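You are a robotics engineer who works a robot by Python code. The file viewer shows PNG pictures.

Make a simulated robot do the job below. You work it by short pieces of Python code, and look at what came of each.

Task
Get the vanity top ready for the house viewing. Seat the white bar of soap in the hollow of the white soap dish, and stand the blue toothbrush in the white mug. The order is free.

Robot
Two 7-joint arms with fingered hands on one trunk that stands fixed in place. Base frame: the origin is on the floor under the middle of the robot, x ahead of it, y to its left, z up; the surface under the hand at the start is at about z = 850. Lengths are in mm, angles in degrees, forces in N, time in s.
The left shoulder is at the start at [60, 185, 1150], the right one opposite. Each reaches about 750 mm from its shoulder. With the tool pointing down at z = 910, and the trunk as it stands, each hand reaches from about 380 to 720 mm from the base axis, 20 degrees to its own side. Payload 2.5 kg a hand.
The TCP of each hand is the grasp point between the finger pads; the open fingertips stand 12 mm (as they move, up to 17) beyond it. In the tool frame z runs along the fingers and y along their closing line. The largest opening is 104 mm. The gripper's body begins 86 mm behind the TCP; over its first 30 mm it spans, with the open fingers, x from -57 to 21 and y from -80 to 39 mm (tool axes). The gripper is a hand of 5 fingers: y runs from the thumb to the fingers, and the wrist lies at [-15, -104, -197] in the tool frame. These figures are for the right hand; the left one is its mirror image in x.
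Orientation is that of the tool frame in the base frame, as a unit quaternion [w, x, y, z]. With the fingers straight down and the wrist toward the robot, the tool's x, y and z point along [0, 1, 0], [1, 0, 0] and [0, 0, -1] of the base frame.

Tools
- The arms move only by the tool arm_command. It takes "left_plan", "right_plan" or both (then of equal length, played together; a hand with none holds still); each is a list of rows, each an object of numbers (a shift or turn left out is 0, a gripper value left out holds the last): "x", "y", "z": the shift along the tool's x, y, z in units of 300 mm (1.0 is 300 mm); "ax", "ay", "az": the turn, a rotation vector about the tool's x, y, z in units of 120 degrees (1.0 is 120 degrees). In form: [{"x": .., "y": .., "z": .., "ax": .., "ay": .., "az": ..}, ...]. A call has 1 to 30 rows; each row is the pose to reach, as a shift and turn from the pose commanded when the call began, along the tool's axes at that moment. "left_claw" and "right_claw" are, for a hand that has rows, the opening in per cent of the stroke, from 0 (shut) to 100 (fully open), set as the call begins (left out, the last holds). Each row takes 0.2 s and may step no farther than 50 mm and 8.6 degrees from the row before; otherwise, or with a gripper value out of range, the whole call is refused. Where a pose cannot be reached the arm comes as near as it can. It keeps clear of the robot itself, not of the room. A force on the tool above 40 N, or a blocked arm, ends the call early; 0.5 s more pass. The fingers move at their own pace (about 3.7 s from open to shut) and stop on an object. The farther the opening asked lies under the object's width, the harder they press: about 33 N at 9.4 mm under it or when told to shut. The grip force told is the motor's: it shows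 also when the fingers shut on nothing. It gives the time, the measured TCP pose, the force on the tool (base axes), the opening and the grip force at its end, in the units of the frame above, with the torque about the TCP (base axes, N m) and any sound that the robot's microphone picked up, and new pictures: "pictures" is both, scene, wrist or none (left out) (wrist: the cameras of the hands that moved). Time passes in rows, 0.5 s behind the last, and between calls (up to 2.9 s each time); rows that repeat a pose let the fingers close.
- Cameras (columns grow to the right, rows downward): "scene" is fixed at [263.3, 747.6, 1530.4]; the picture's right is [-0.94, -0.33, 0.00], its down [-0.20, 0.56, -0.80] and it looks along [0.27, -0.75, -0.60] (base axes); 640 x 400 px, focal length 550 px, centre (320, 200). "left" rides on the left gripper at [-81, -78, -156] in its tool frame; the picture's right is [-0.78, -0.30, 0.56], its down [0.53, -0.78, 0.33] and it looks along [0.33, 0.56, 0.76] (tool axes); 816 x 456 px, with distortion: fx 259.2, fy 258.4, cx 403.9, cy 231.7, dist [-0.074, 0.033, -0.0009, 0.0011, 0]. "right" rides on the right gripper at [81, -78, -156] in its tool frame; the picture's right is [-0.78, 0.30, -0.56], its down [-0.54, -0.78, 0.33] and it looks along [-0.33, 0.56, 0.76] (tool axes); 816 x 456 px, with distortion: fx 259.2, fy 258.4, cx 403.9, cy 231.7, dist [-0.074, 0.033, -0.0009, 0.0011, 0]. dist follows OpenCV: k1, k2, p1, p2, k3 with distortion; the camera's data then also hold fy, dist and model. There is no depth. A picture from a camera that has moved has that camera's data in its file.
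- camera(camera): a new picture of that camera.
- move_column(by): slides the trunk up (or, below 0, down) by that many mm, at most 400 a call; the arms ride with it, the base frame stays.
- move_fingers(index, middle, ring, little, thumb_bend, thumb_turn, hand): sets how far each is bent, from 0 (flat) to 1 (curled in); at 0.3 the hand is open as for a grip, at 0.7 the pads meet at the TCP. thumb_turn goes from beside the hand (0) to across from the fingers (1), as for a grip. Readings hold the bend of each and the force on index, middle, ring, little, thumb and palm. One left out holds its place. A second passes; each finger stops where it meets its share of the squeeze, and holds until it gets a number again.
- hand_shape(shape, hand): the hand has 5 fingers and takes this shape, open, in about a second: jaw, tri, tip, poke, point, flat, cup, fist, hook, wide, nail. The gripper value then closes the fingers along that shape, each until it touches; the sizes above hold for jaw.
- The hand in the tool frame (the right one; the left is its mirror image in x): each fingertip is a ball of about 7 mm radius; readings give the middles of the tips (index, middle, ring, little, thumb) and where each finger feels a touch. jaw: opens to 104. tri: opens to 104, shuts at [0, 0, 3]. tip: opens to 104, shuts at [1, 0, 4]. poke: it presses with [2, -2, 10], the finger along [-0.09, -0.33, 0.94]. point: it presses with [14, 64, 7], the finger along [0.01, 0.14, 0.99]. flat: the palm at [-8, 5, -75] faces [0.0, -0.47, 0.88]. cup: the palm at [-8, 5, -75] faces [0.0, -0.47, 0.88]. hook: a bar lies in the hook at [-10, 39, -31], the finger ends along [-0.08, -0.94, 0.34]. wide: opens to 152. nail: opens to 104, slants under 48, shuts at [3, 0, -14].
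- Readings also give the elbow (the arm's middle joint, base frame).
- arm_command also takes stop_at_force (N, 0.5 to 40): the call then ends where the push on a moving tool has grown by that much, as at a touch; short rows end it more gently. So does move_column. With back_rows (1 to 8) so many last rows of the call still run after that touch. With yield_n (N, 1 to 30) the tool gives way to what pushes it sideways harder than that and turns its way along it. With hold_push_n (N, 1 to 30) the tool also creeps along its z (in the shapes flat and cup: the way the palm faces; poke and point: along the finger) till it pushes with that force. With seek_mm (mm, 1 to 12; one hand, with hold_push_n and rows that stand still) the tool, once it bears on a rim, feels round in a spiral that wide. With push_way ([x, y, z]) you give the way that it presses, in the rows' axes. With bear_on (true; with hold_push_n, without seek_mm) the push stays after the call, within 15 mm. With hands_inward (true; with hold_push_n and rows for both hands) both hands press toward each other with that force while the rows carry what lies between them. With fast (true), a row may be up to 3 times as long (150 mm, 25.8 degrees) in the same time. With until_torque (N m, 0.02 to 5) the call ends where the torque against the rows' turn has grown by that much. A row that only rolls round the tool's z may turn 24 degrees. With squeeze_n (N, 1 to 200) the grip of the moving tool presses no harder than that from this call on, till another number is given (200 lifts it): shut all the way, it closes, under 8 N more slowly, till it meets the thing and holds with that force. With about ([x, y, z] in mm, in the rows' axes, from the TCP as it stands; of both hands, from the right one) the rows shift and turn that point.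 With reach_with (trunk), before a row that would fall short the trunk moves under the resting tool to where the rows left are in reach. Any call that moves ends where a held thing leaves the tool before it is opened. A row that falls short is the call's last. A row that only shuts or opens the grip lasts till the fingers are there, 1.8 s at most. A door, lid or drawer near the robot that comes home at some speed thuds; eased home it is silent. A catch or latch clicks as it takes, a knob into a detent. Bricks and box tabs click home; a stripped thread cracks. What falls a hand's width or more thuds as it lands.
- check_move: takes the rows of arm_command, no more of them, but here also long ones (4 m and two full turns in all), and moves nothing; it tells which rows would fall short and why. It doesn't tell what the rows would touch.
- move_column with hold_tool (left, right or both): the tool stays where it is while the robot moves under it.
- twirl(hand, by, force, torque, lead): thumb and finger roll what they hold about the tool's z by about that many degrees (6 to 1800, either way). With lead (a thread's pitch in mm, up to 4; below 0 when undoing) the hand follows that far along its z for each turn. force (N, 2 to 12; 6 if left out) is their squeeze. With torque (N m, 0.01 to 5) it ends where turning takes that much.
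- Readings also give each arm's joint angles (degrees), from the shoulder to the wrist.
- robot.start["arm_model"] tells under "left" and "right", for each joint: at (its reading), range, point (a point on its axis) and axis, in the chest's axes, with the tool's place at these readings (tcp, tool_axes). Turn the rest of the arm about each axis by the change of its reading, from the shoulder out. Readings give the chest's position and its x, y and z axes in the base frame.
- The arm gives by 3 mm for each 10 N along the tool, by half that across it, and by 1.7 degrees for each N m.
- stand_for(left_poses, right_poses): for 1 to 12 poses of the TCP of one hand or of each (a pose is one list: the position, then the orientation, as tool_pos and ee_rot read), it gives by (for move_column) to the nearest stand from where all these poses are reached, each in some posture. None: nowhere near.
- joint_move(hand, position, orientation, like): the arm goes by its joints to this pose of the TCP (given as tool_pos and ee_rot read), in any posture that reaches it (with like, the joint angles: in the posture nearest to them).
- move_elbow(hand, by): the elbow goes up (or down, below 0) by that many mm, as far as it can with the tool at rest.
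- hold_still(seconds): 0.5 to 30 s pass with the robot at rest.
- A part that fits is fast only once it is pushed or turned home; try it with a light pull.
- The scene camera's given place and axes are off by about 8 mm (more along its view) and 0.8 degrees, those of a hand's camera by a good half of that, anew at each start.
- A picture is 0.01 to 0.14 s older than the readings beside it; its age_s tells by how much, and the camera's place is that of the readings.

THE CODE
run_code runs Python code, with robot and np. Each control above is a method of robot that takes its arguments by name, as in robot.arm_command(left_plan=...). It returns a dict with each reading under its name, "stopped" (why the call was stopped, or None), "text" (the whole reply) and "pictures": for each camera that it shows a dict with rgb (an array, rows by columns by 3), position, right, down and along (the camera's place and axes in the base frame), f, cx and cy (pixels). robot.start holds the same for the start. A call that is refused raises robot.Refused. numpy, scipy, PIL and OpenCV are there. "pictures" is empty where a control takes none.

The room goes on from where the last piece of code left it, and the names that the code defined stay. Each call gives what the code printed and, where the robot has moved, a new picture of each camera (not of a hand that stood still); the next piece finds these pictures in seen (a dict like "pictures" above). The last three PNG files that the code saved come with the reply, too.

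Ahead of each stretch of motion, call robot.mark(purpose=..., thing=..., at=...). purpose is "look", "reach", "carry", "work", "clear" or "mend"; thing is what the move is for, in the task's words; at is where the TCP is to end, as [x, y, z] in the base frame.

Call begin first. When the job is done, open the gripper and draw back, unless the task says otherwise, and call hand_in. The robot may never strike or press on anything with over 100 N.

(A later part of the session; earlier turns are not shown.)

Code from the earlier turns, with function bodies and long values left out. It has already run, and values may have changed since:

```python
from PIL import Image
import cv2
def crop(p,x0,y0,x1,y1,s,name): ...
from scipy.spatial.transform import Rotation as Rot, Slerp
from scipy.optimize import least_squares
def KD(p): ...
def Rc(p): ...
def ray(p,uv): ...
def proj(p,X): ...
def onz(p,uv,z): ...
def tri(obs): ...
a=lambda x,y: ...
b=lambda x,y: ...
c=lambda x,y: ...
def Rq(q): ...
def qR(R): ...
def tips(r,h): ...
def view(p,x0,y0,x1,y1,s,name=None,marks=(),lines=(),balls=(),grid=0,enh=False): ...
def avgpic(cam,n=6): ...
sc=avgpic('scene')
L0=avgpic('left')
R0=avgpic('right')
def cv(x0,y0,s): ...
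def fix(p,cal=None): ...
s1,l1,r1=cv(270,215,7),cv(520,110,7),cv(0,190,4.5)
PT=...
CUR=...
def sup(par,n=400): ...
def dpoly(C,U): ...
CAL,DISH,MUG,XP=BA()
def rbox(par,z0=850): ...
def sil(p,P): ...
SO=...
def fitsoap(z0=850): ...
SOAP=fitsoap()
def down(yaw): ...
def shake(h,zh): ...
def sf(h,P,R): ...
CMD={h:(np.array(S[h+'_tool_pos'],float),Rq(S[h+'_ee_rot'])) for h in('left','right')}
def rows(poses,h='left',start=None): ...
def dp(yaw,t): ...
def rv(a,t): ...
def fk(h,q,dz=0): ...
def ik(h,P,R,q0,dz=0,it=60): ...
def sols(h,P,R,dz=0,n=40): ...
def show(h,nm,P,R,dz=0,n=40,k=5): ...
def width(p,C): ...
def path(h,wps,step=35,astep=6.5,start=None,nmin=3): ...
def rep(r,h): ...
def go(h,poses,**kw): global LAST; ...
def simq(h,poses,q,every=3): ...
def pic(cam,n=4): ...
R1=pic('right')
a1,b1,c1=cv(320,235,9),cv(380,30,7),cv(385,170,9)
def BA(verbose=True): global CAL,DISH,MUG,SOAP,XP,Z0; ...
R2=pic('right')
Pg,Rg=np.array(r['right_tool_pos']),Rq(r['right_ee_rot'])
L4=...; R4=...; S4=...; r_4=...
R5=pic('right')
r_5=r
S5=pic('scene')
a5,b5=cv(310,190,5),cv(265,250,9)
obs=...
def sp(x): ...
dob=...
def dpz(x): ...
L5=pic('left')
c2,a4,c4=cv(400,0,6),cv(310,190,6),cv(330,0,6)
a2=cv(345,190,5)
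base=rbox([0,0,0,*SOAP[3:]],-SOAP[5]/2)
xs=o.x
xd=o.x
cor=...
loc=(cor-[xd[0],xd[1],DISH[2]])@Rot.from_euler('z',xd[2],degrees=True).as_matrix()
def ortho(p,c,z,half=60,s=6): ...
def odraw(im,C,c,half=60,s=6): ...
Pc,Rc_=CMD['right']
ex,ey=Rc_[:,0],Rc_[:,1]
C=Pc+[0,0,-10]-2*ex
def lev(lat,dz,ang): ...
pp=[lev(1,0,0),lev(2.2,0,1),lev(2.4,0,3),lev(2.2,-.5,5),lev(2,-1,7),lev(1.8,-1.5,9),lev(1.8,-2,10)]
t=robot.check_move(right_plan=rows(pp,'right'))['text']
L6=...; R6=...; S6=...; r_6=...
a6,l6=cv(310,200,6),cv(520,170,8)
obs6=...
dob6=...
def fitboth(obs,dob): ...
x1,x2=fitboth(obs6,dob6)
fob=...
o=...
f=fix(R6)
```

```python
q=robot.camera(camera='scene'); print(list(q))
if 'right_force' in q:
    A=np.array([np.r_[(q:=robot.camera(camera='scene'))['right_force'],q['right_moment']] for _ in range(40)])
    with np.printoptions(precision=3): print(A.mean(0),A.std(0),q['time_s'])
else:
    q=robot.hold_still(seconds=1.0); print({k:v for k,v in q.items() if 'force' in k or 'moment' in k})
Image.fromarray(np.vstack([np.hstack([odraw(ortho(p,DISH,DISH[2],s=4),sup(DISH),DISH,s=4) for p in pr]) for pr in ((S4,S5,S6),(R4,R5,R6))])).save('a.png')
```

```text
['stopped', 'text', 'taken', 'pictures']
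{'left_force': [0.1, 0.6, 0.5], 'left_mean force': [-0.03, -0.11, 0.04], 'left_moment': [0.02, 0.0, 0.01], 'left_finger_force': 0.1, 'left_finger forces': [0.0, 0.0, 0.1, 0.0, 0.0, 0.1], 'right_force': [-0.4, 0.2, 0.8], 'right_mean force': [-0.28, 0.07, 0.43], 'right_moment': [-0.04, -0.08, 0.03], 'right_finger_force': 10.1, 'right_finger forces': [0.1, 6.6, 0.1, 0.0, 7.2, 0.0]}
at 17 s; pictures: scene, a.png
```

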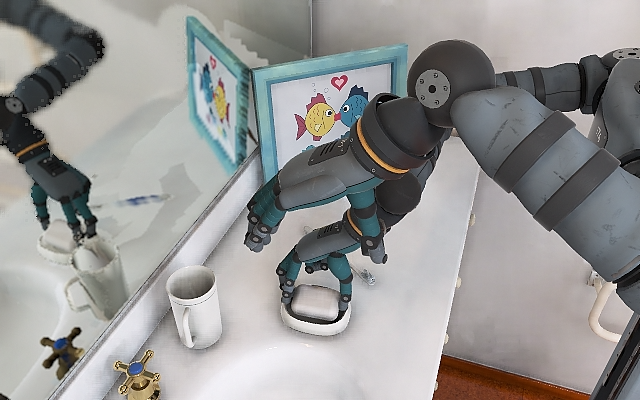

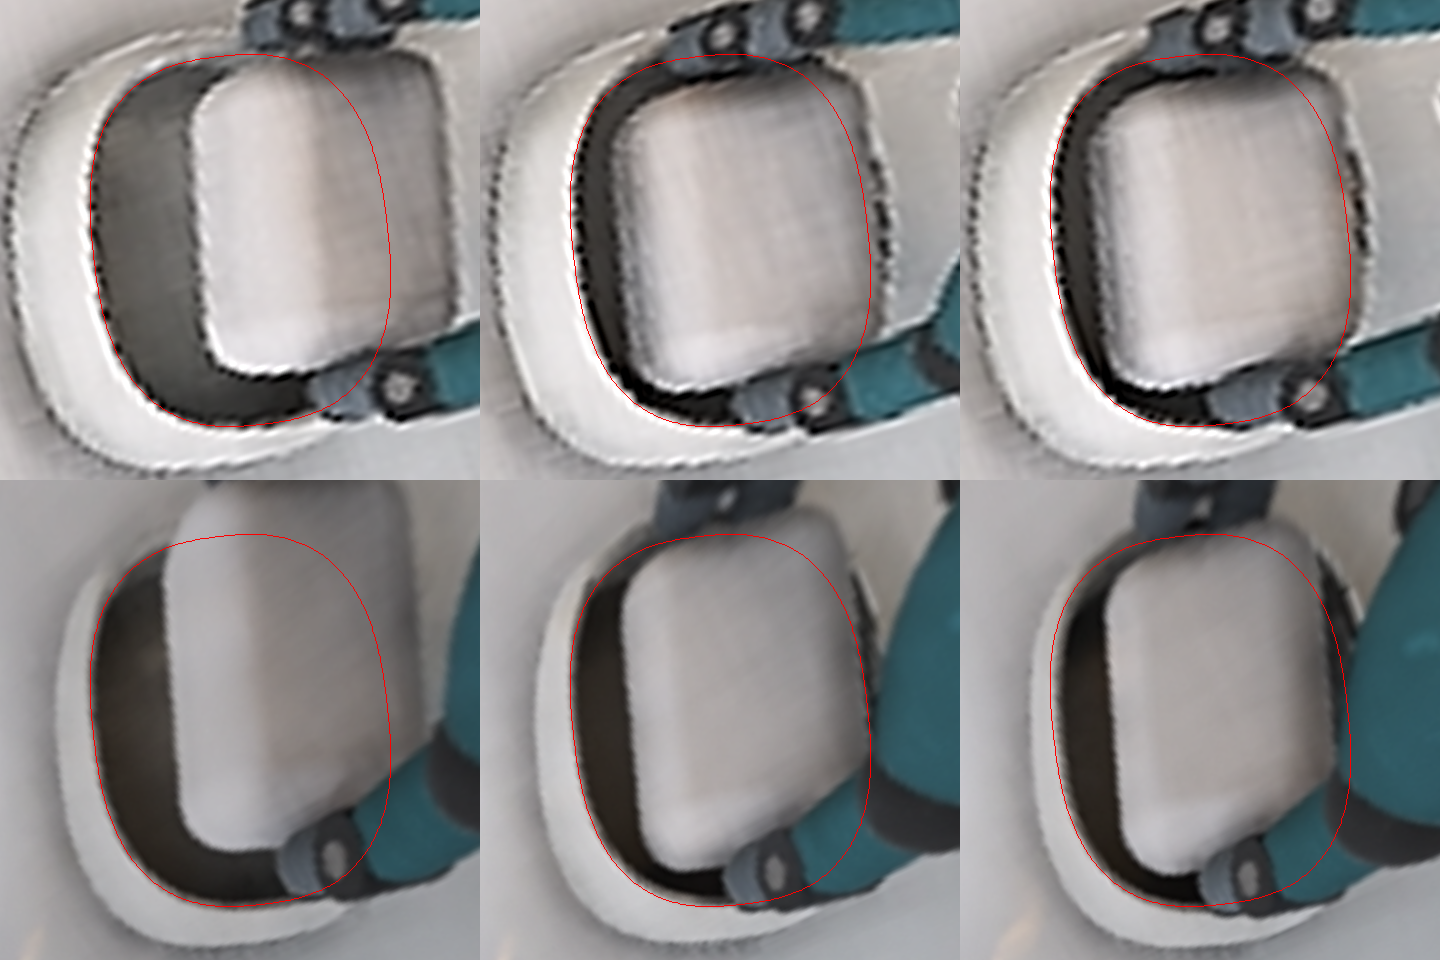

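```python
def toolfit(p,r,U,top,x0):
    P,R=np.array(r['right_tool_pos']),Rq(r['right_ee_rot']); f=fix(p)
    R0t=np.array([[0,1,0],[1,0,0],[0,0,-1.]])
    def W(x,X): return (X@Rot.from_euler('ZYX',x[3:6],degrees=True).as_matrix().T@R0t.T+x[:3])@R.T+P
    def res(x): return np.r_[dpoly(sil(f,W(x,base))[0],U),dpoly(proj(f,W(x,TOP[:2])),top)/1.5,(x[1]-.5)/.7]
    o=least_squares(res,x0); print(o.x,round(o.cost,1),np.sqrt(np.diag(np.linalg.inv(o.jac.T@o.jac)))); return o.x,W
hx,hy,hz=SOAP[3]/2-SOAP[6],SOAP[4]/2-SOAP[6]+2,SOAP[5]/2
TOP=np.array([[hx,hy,hz],[-hx,hy,hz],[-hx,-hy,hz],[hx,-hy,hz],[hx,hy,hz]])
A_,B_=np.array([-0.1,-36,3.4]),np.array([-9.1,36.5,4.3]); ax_=(B_-A_)/np.linalg.norm(B_-A_)
Rs0=Rot.from_euler('z',SOAP[2],degrees=True).as_matrix(); c0=np.r_[SOAP[:2],Z0+SOAP[5]/2]
def inhand(X,ang,r,d=(0,0,0)):
    Xt=(X@Rs0.T+c0-Pg)@Rg+d
    return (Rot.from_rotvec(ax_*np.radians(ang)).apply(Xt-A_)+A_)@Rq(r['right_ee_rot']).T+r['right_tool_pos']
U4=[a4(*u) for u in [(545,258),(490,288),(455,330),(385,490),(320,635),(295,710),(320,780),(400,828),(720,760),(760,590),(793,440),(775,380),(700,325)]]
for p,rr,U in ((R4,r_4,U4),(R5,r_5,obs[0][1]),(R6,r_6,obs6[0][1])):
    o=least_squares(lambda x:np.r_[dpoly(sil(fix(p),inhand(base,x[0],rr,x[1:]))[0],U),x[1:]/1.],[-10,0,0,0]); print(o.x,o.cost,np.sqrt(np.diag(np.linalg.inv(o.jac.T@o.jac))))
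    if p is not R5: view(fix(p),330,215,470,350,7,'a.png' if p is R4 else 'b.png',lines=[sil(fix(p),inhand(base,o.x[0],rr,o.x[1:]))[1],inhand(TOP,o.x[0],rr,o.x[1:])],enh=(100,200))
```

```text
[-7.3 -1.1  1.7 -0.8] 4.597557603102453 [5.6 0.5 0.5 0.8]
[-17.3  -0.6   1.4  -0.4] 3.7657377507493317 [3.8 0.5 0.5 0.7]
[-29.5  -1.5   0.4  -0.9] 4.455582002156699 [3.7 0.3 0.5 0.7]
at 17 s; pictures: a.png, b.png
```

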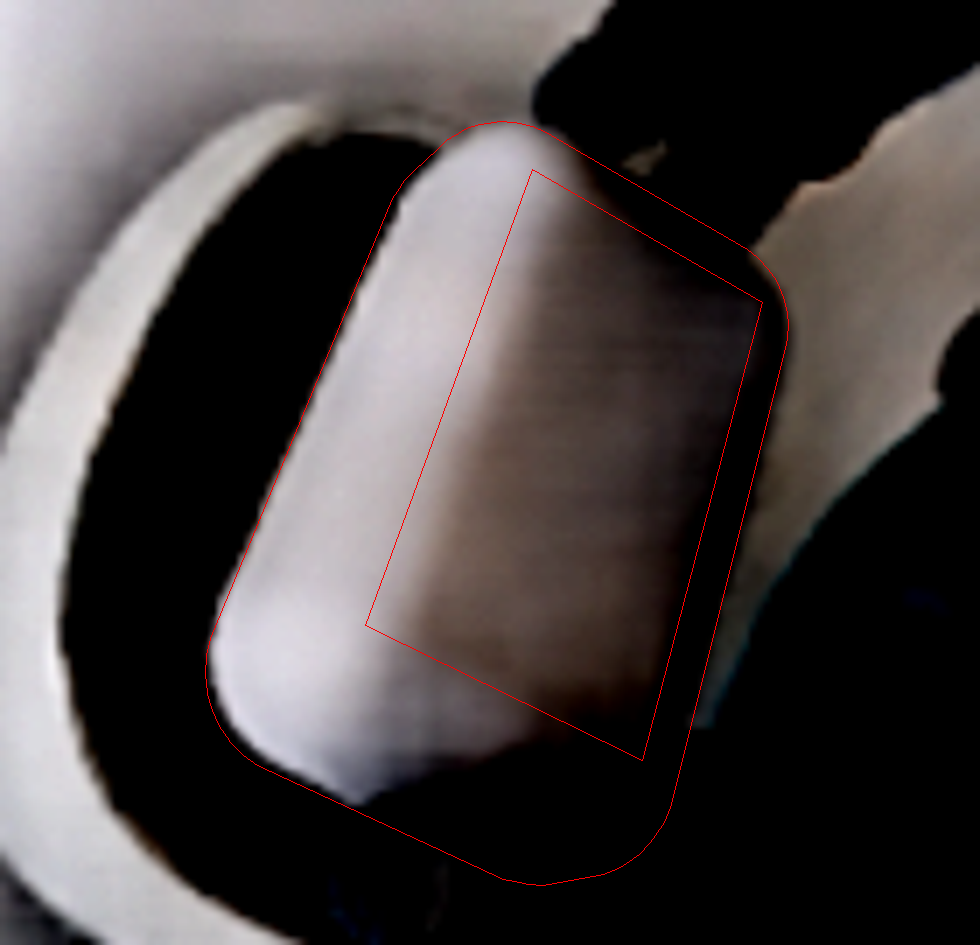

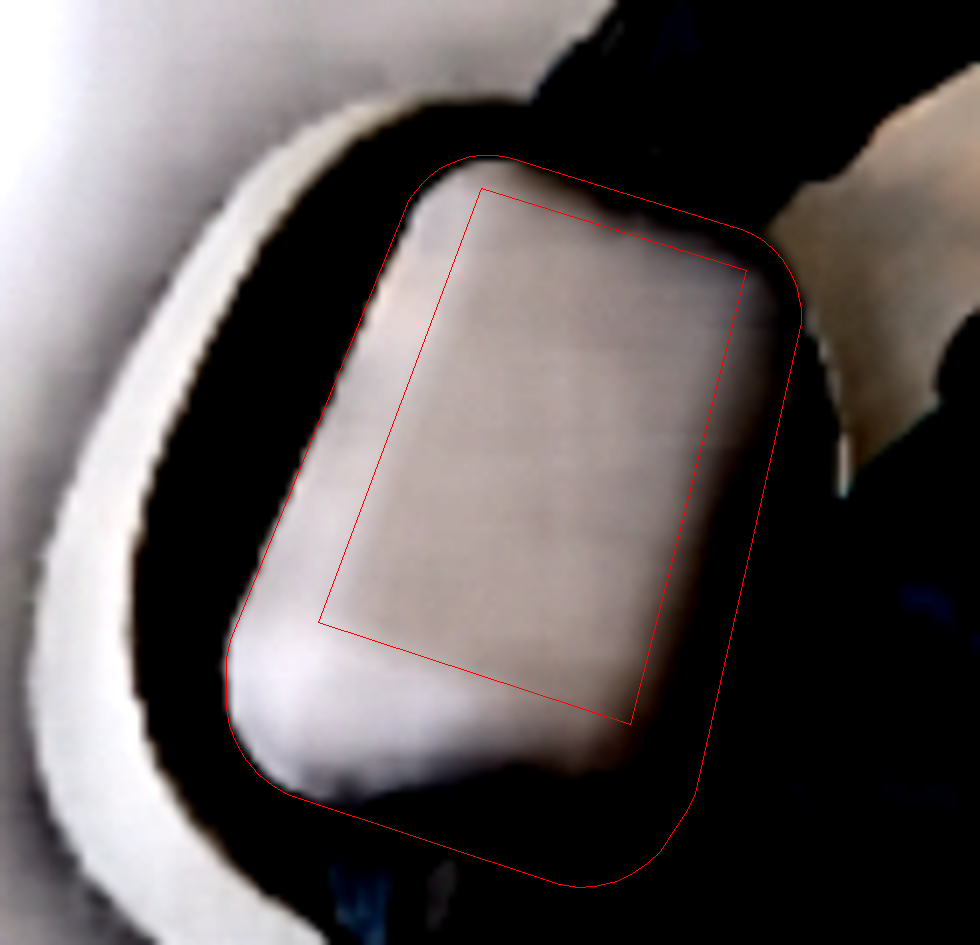

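```python
Pc,Rc_=np.array(r_6['right_tool_pos']),Rq(r_6['right_ee_rot']); CMD['right']=(Pc,Rc_)
axw=Rc_@ax_; C=np.array([457.1,183.1,879.1])
def lev(d,ang):
    Q=Rot.from_rotvec(axw*np.radians(ang)).as_matrix(); return (C+d+Q@(Pc-C),Q@Rc_)
pp=[lev([0,0,2.5],0),lev([-.3,.5,5],2),lev([-.6,1,7],6),lev([-1,1.5,8],11),lev([-1,1.5,8.5],15)]
t=robot.check_move(right_plan=rows(pp,'right'))['text']; print(t)
if 'every row' in t:
    robot.mark(purpose='mend',thing='white bar of soap',at=[float(v) for v in pp[-1][0]])
    r=go('right',pp)
    R7=pic('right'); r_7=r; S7=pic('scene'); L7=pic('left')
    view(fix(R7),320,210,490,390,6,'a.png',enh=(20,200))
    view(fix(S7),265,250,375,350,9,'b.png')
    view(fix(L7),520,170,650,285,8,'c.png')
```

```text
every row is in reach
right fingertips at the last pose, as now bent (base frame): [[500.0, 199.0, 897.0], [498.0, 182.0, 892.0], [454.0, 135.0, 948.0], [453.0, 122.0, 947.0], [413.0, 184.0, 894.0]]
  tool_pos [454.7, 184.8, 897.7]
  ee_rot [-0.144, 0.658, 0.724, 0.151]
  force [0.6, -0.2, -0.7]
  moment [-0.02, 0.01, -0.02]
  finger_gap 78.1
  finger_force 10.1
  finger forces [0.0, 6.8, 0.0, 0.0, 6.8, 0.0]
  fingertips [[7.8, 46.2, 5.9], [-8.3, 41.9, 3.8], [-24.3, -3.7, -66.1], [-36.8, -6.0, -70.8], [0.9, -42.3, 3.4]]
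  joint angles [74.2, 1.9, -89.7, 89.4, -145.1, 65.8, -80.9]
  elbow [322.2, -176.9, 1076.9]
  stopped None t 18.4 chest [4.4, 2.2, 1150.8] {'right_touch': [None, [-9.4, 37.8, 4.3], None, None, [0.5, -35.7, 3.8]], "right joints allow a turn about the tool's z of": [50.0, -50.0]}
at 18 s; pictures: scene, right, a.png, b.png, c.png
```

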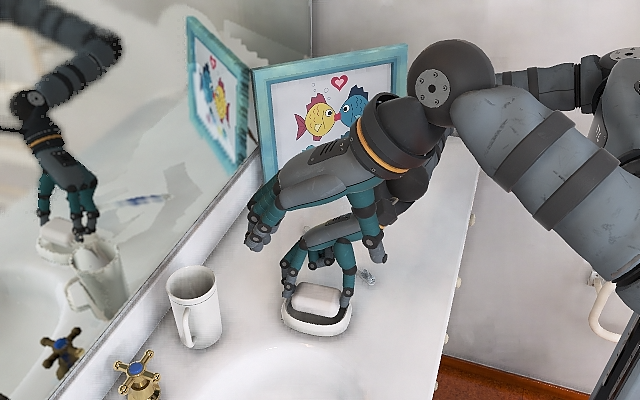

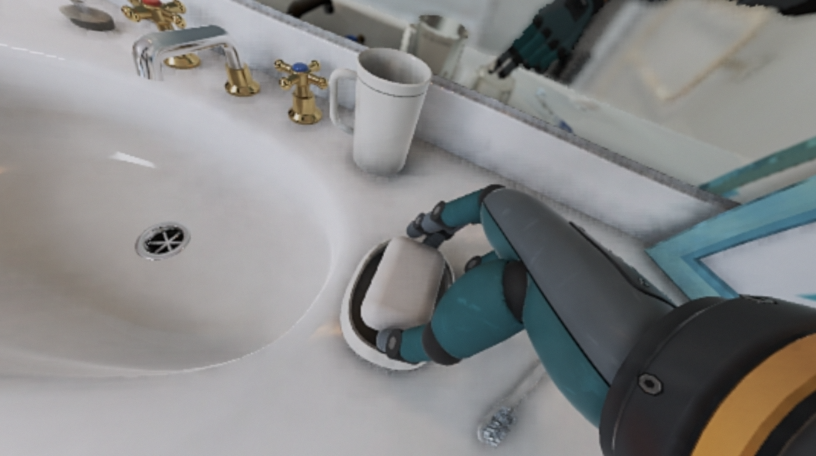

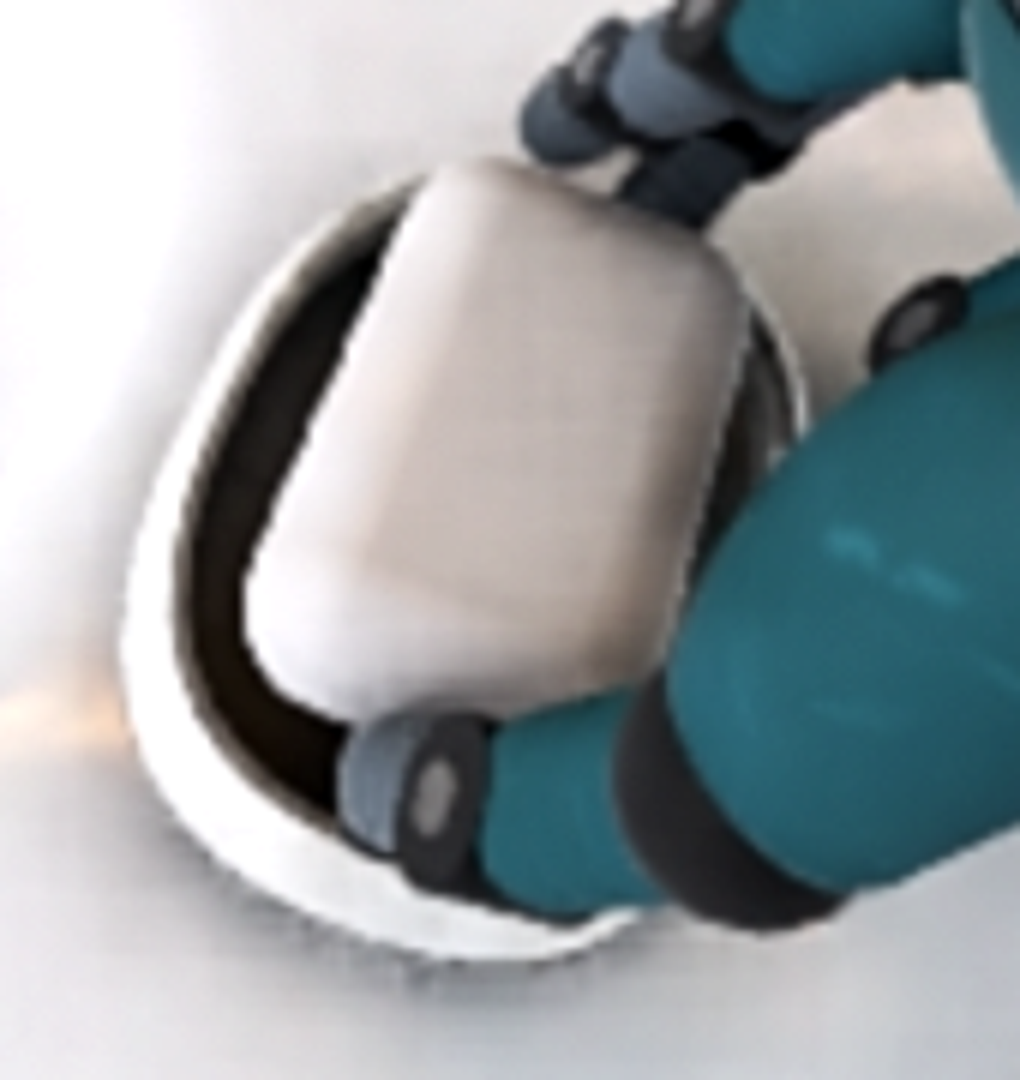

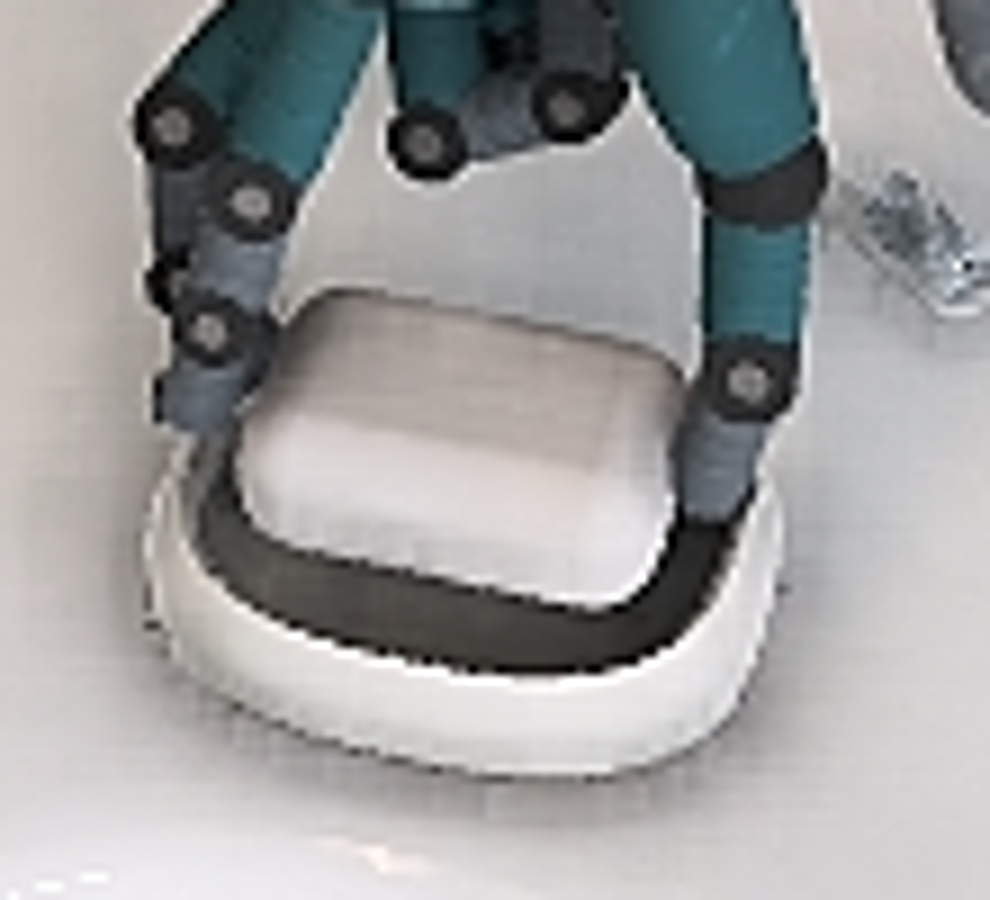

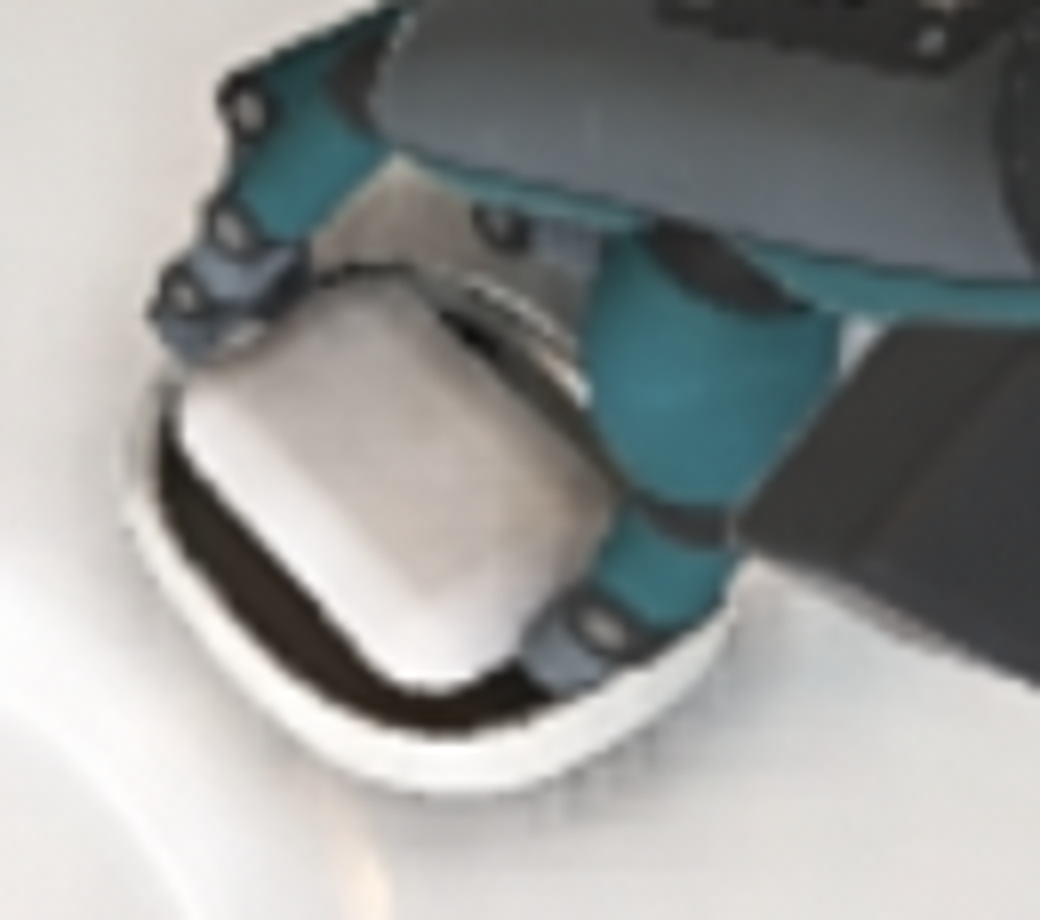

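```python
a7=cv(320,210,6)
obs7=[(R7,[a7(*u) for u in [(480,156),(435,175),(400,220),(350,345),(295,485),(245,600),(262,670),(330,718),(680,620),(715,450),(750,320),(735,262),(700,230),(590,188)]]),
(S7,[b5(*u) for u in [(340,287),(450,305),(580,330),(660,349),(670,525),(645,580),(595,608),(450,580),(300,550),(255,520),(236,465),(285,330)]]),
(L7,[l6(*u) for u in [(178,410),(198,460),(290,565),(385,675),(430,693),(505,660),(600,480),(510,380),(420,295),(375,277),(315,298)]])]
dob7=[(R7,[a7(*u) for u in [(400,190),(310,255),(235,365),(185,490),(172,610),(195,710),(255,785),(330,835),(520,922),(580,924),(765,320),(795,410)]]),(S7,[b5(*u) for u in [(195,450),(190,525),(235,592),(330,637),(450,665),(560,675),(650,658),(715,598),(745,520)]]),(L7,[l6(*u) for u in [(165,400),(158,470),(180,535),(250,620),(330,700),(440,740),(540,715),(370,265),(470,300),(570,392)]])]
def fitrel(obs,dob):
    # common image shift for each camera takes up what is left of its calibration error
    def res(x):
        r=[x[9:]/1.5]
        for i,((p,U),(p2,V)) in enumerate(zip(obs,dob)):
            sh=x[9+2*i:11+2*i]; f=fix(p)
            r+=[dpoly(sil(f,sp(x[:6]))[0]+sh,U)/.7,dpoly(proj(f,dpz([x[6],x[7],DISH[2],x[8],0,0]))+sh,V)/.7]
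        return np.concatenate(r)
    o=least_squares(res,np.r_[456,185,887,6,0,-3,456,184,6,np.zeros(2*len(obs))]); x=o.x
    print(x,o.cost,'\n',np.sqrt(np.diag(np.linalg.inv(o.jac.T@o.jac))))
    cor=np.array([[i*SOAP[3]/2,j*SOAP[4]/2,-SOAP[5]/2] for i in(1,-1) for j in(1,-1)])@Rot.from_euler('ZYX',x[3:6],degrees=True).as_matrix().T+x[:3]
    loc=(cor-[x[6],x[7],DISH[2]])@Rot.from_euler('z',x[8],degrees=True).as_matrix()
    print(loc,(100*((abs(loc[:,0])/DISH[3])**DISH[6]+(abs(loc[:,1])/DISH[4])**DISH[6])**(1/DISH[6]))); return x
x7=fitrel(obs7,dob7); fitrel(obs6,dob6)
obs4=[(R4,U4),(S4,[b5(*u) for u in [(340,250),(500,275),(660,300),(665,520),(640,557),(600,570),(450,543),(290,512),(250,480),(238,420)]]),(L4,[l6(*u) for u in [(178,395),(195,440),(300,550),(400,655),(440,668)]])]
dob4=[CUR['dish'][-1],(S4,[b5(*u) for u in [(192,510),(230,595),(330,640),(450,667),(560,673),(650,650),(712,585),(733,500)]]),(L4,[l6(*u) for u in [(155,460),(175,530),(240,610),(320,682),(370,710)]])]
fitrel(obs4,dob4)
```

```text
[449.6 185.  886.7   4.1   3.7   0.4 448.5 183.6   4.3   1.5  -7.4  -4.3  -1.2  -3.1  -3.1] 144.5217204341943 
 [0.7 0.9 0.8 0.5 1.2 2.  0.6 0.9 1.  1.2 0.9 0.5 0.5 0.6 0.5]
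[[ 37.3  25.   -2.7]
 [ 37.1 -22.3  -3. ]
 [-36.6  25.3   2.1]
 [-36.7 -22.1   1.7]] [97.6 93.4 96.9 92.5]
[453.1 185.5 878.3   3.8   4.9 -18.8 452.2 185.3   2.9   5.6  -2.8  -2.3  -1.7  -1.2  -2.9] 49.467950714948714 
 [0.7 0.9 0.9 0.7 1.5 2.4 0.7 0.9 1.1 1.1 1.1 0.5 0.5 0.7 0.5]
[[ 35.7  18.6 -18.8]
 [ 37.7 -26.2  -3.7]
 [-38.   17.5 -12.5]
 [-36.1 -27.3   2.7]] [ 86.2 100.1  89.4  99.5]
[455.1 184.6 897.9   3.9   3.2  -5.6 455.7 184.4   7.7   0.5  -0.7  -0.5   0.3   0.1  -0.5] 5.778080358467048 
 [0.9 1.  1.  0.8 1.4 3.4 0.8 1.  1.3 1.2 1.1 0.6 0.6 0.7 0.7]
[[ 36.9  20.1   6.5]
 [ 34.1 -27.   11.1]
 [-36.9  24.9  10.6]
 [-39.7 -22.2  15.2]] [90.2 95.9 96.7 97.6]
at 18 s; pictures: none, as the robot has not moved
```

```python
dob7[0]=(R7,[a7(*u) for u in [(400,190),(310,255),(235,365),(185,490),(172,610),(195,710),(255,785),(330,835),(765,320),(795,410)]])
x7=fitrel(obs7,dob7)
dd=dpz([x7[6],x7[7],DISH[2],x7[8],0,0])
for p,box,n in ((R7,(320,210,490,390,6),'a.png'),(S7,(265,250,375,350,9),'b.png'),(L7,(520,170,650,285,8),'c.png')):
    f=fix(p); view(f,*box,n,lines=[sil(f,sp(x7[:6]))[1],dd,TOP@Rot.from_euler('ZYX',x7[3:6],degrees=True).as_matrix().T+x7[:3]])
```

```text
[452.  186.5 886.1   4.4   2.2   0.5 452.3 186.4   0.9   2.1  -4.4  -2.1  -1.8  -0.7  -2.4] 49.911783970527075 
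 [0.7 0.9 0.8 0.5 1.3 2.  0.7 1.  1.1 1.2 0.9 0.5 0.5 0.7 0.5]
[[ 34.6  26.1  -2.3]
 [ 37.5 -21.2  -2.7]
 [-39.2  21.6   0.6]
 [-36.3 -25.7   0.2]] [95.2 92.5 96.1 97.1]
at 18 s; pictures: a.png, b.png, c.png
```

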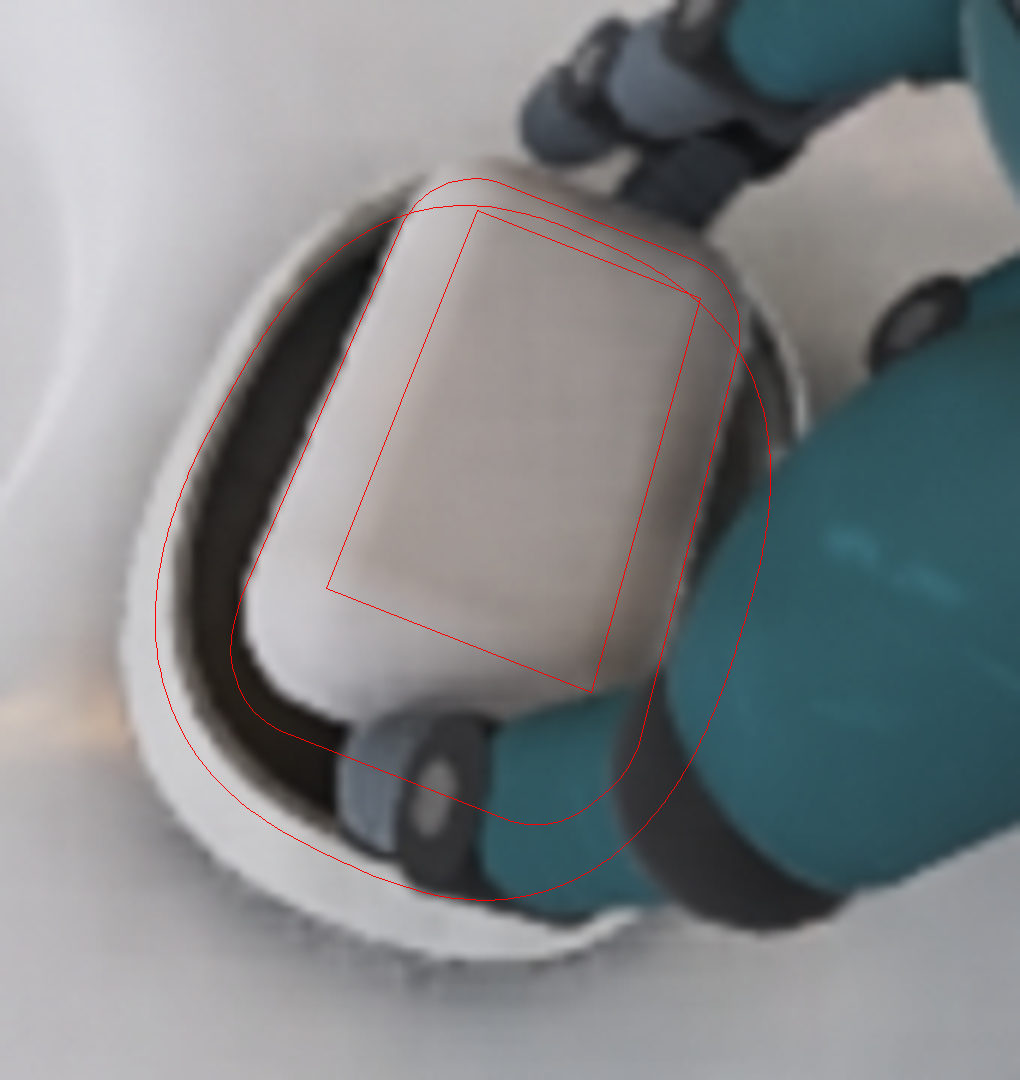

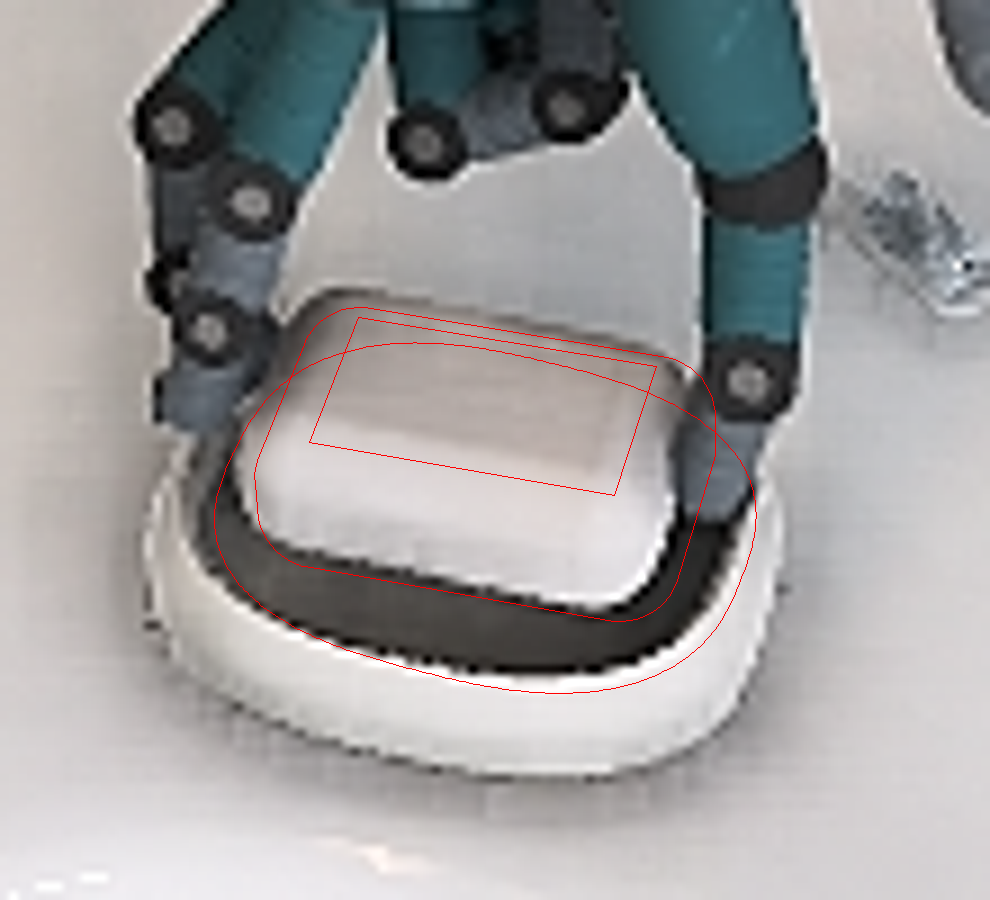

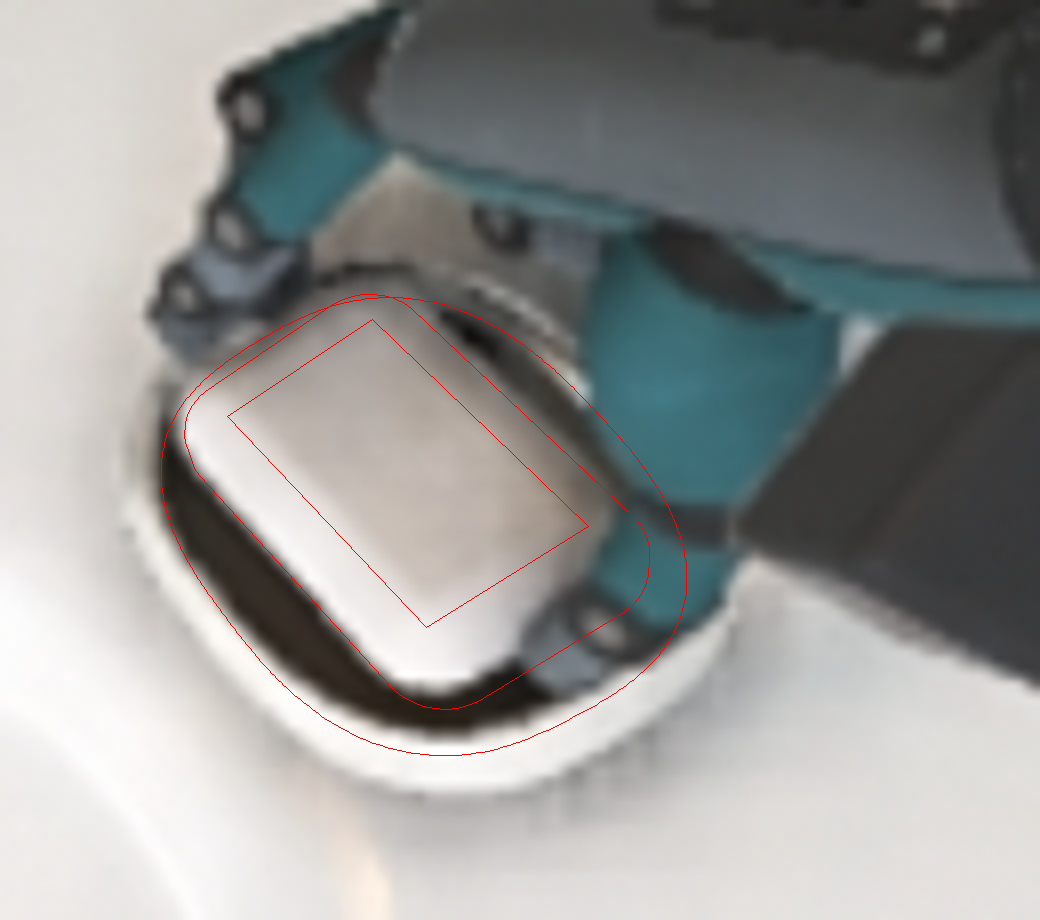

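```python
def fitrel(obs,dob):
    def res(x):
        r=[x[9:15]/.4,x[15:]/1.5]
        for i,((p,U),(p2,V)) in enumerate(zip(obs,dob)):
            sh=x[9+2*i:11+2*i]; f=fix(p)
            r+=[dpoly(sil(f,sp(x[:6]))[0]+sh,U)/.7,dpoly(proj(f,sup([x[6],x[7],DISH[2],DISH[3]+x[15+i],DISH[4]+x[15+i],x[8],DISH[6]]))+sh,V)/.7]
        return np.concatenate(r)
    o=least_squares(res,np.r_[456,185,887,6,0,-3,456,184,6,np.zeros(9)]); x=o.x
    print(x,o.cost,'\n',np.sqrt(np.diag(np.linalg.inv(o.jac.T@o.jac))))
    cor=np.array([[i*SOAP[3]/2,j*SOAP[4]/2,-SOAP[5]/2] for i in(1,-1) for j in(1,-1)])@Rot.from_euler('ZYX',x[3:6],degrees=True).as_matrix().T+x[:3]
    loc=(cor-[x[6],x[7],DISH[2]])@Rot.from_euler('z',x[8],degrees=True).as_matrix()
    print(loc,loc.mean(0),(100*((abs(loc[:,0])/DISH[3])**DISH[6]+(abs(loc[:,1])/DISH[4])**DISH[6])**(1/DISH[6]))); return x
x7=fitrel(obs7,dob7); fitrel(obs6,dob6); fitrel(obs4,dob4)
```

```text
[455.1 186.1 887.7   4.4   1.2   0.2 456.6 184.8   2.9  -0.3  -0.2   0.   -0.5   0.2  -0.    2.    1.2   0.1] 22.463114289611667 
 [0.4 0.3 0.7 0.5 1.2 2.  0.4 0.4 1.1 0.3 0.3 0.3 0.3 0.3 0.2 0.2 0.4 0.3]
[[ 34.7  26.1  -0.2]
 [ 35.9 -21.3  -0.4]
 [-39.2  24.2   1.5]
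 [-38.  -23.1   1.3]] [-1.6  1.5  0.6] [95.4 90.  99.6 96.1]
[456.7 183.5 879.9   4.    3.  -19.3 457.1 181.4   3.7   0.4   0.3  -0.3   0.3  -0.6   0.    2.2   2.2   1.5] 19.147593226360062 
 [0.4 0.4 0.9 0.7 1.6 2.6 0.4 0.4 1.1 0.4 0.4 0.3 0.2 0.3 0.3 0.2 0.4 0.6]
[[ 35.6  20.1 -16.2]
 [ 36.6 -24.7  -0.6]
 [-38.4  19.7 -12.3]
 [-37.3 -25.    3.3]] [-0.9 -2.5 -6.5] [87.7 95.9 92.3 97.7]
[455.9 184.4 897.6   4.1   2.9  -7.1 456.9 183.7   6.8   0.1  -0.   -0.    0.3   0.1  -0.    0.7   0.3   0.1] 4.9892370692795875 
 [0.5 0.5 0.9 0.8 1.4 3.1 0.5 0.6 1.4 0.4 0.4 0.3 0.3 0.3 0.3 0.4 0.5 0.7]
[[ 36.2  20.8   5.8]
 [ 34.3 -26.2  11.6]
 [-37.6  24.4   9.6]
 [-39.6 -22.6  15.4]] [-1.7 -0.9 10.6] [89.9 94.8 97.1 98. ]
at 18 s; pictures: none, as the robot has not moved
```

```python
Pc,Rc_=CMD['right']
pp=[(Pc+[.4*min(1,k/3),-.3*min(1,k/3),-k],Rc_) for k in (1.5,3.5,5.5,7.5,9)]
robot.mark(purpose='carry',thing='white bar of soap',at=[float(v) for v in pp[-1][0]])
r=go('right',pp,stop_at_force=2)
R8=pic('right'); r_8=r; S8=pic('scene'); L8=pic('left')
view(fix(R8),320,210,490,390,6,'a.png',enh=(20,200))
view(fix(S8),265,250,375,350,9,'b.png')
view(fix(L8),520,170,650,285,8,'c.png')
```

```text
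CMD taken from reading
  tool_pos [456.1, 185.4, 889.6]
  ee_rot [-0.144, 0.657, 0.724, 0.15]
  force [0.1, -1.4, 0.6]
  moment [0.01, -0.03, 0.04]
  finger_gap 78.0
  finger_force 10.3
  finger forces [0.1, 6.8, 0.0, 0.0, 7.2, 0.0]
  fingertips [[7.8, 46.2, 5.9], [-8.3, 41.9, 3.8], [-24.3, -3.7, -66.1], [-36.8, -6.0, -70.8], [0.9, -42.3, 3.4]]
  joint angles [73.5, 2.0, -90.3, 88.7, -145.7, 64.8, -80.9]
  elbow [319.1, -175.6, 1071.9]
  stopped stopped in row 5 (right hand): the force on the tool changed by as much as was asked; the commanded pose now lies on the row's line, as far along as the tool got t 20.2 chest [4.2, 2.2, 1150.8] {'right_touch': [None, [-9.1, 37.4, 3.9], None, None, [0.9, -36.3, 4.4]], "right joints allow a turn about the tool's z of": [50.0, -110.0], 'stopped in row 5 (right hand)': "the force on the tool changed by as much as was asked; the commanded pose now lies on the row's line, as far along as the tool got"}
at 20 s; pictures: scene, right, a.png, b.png, c.png
```

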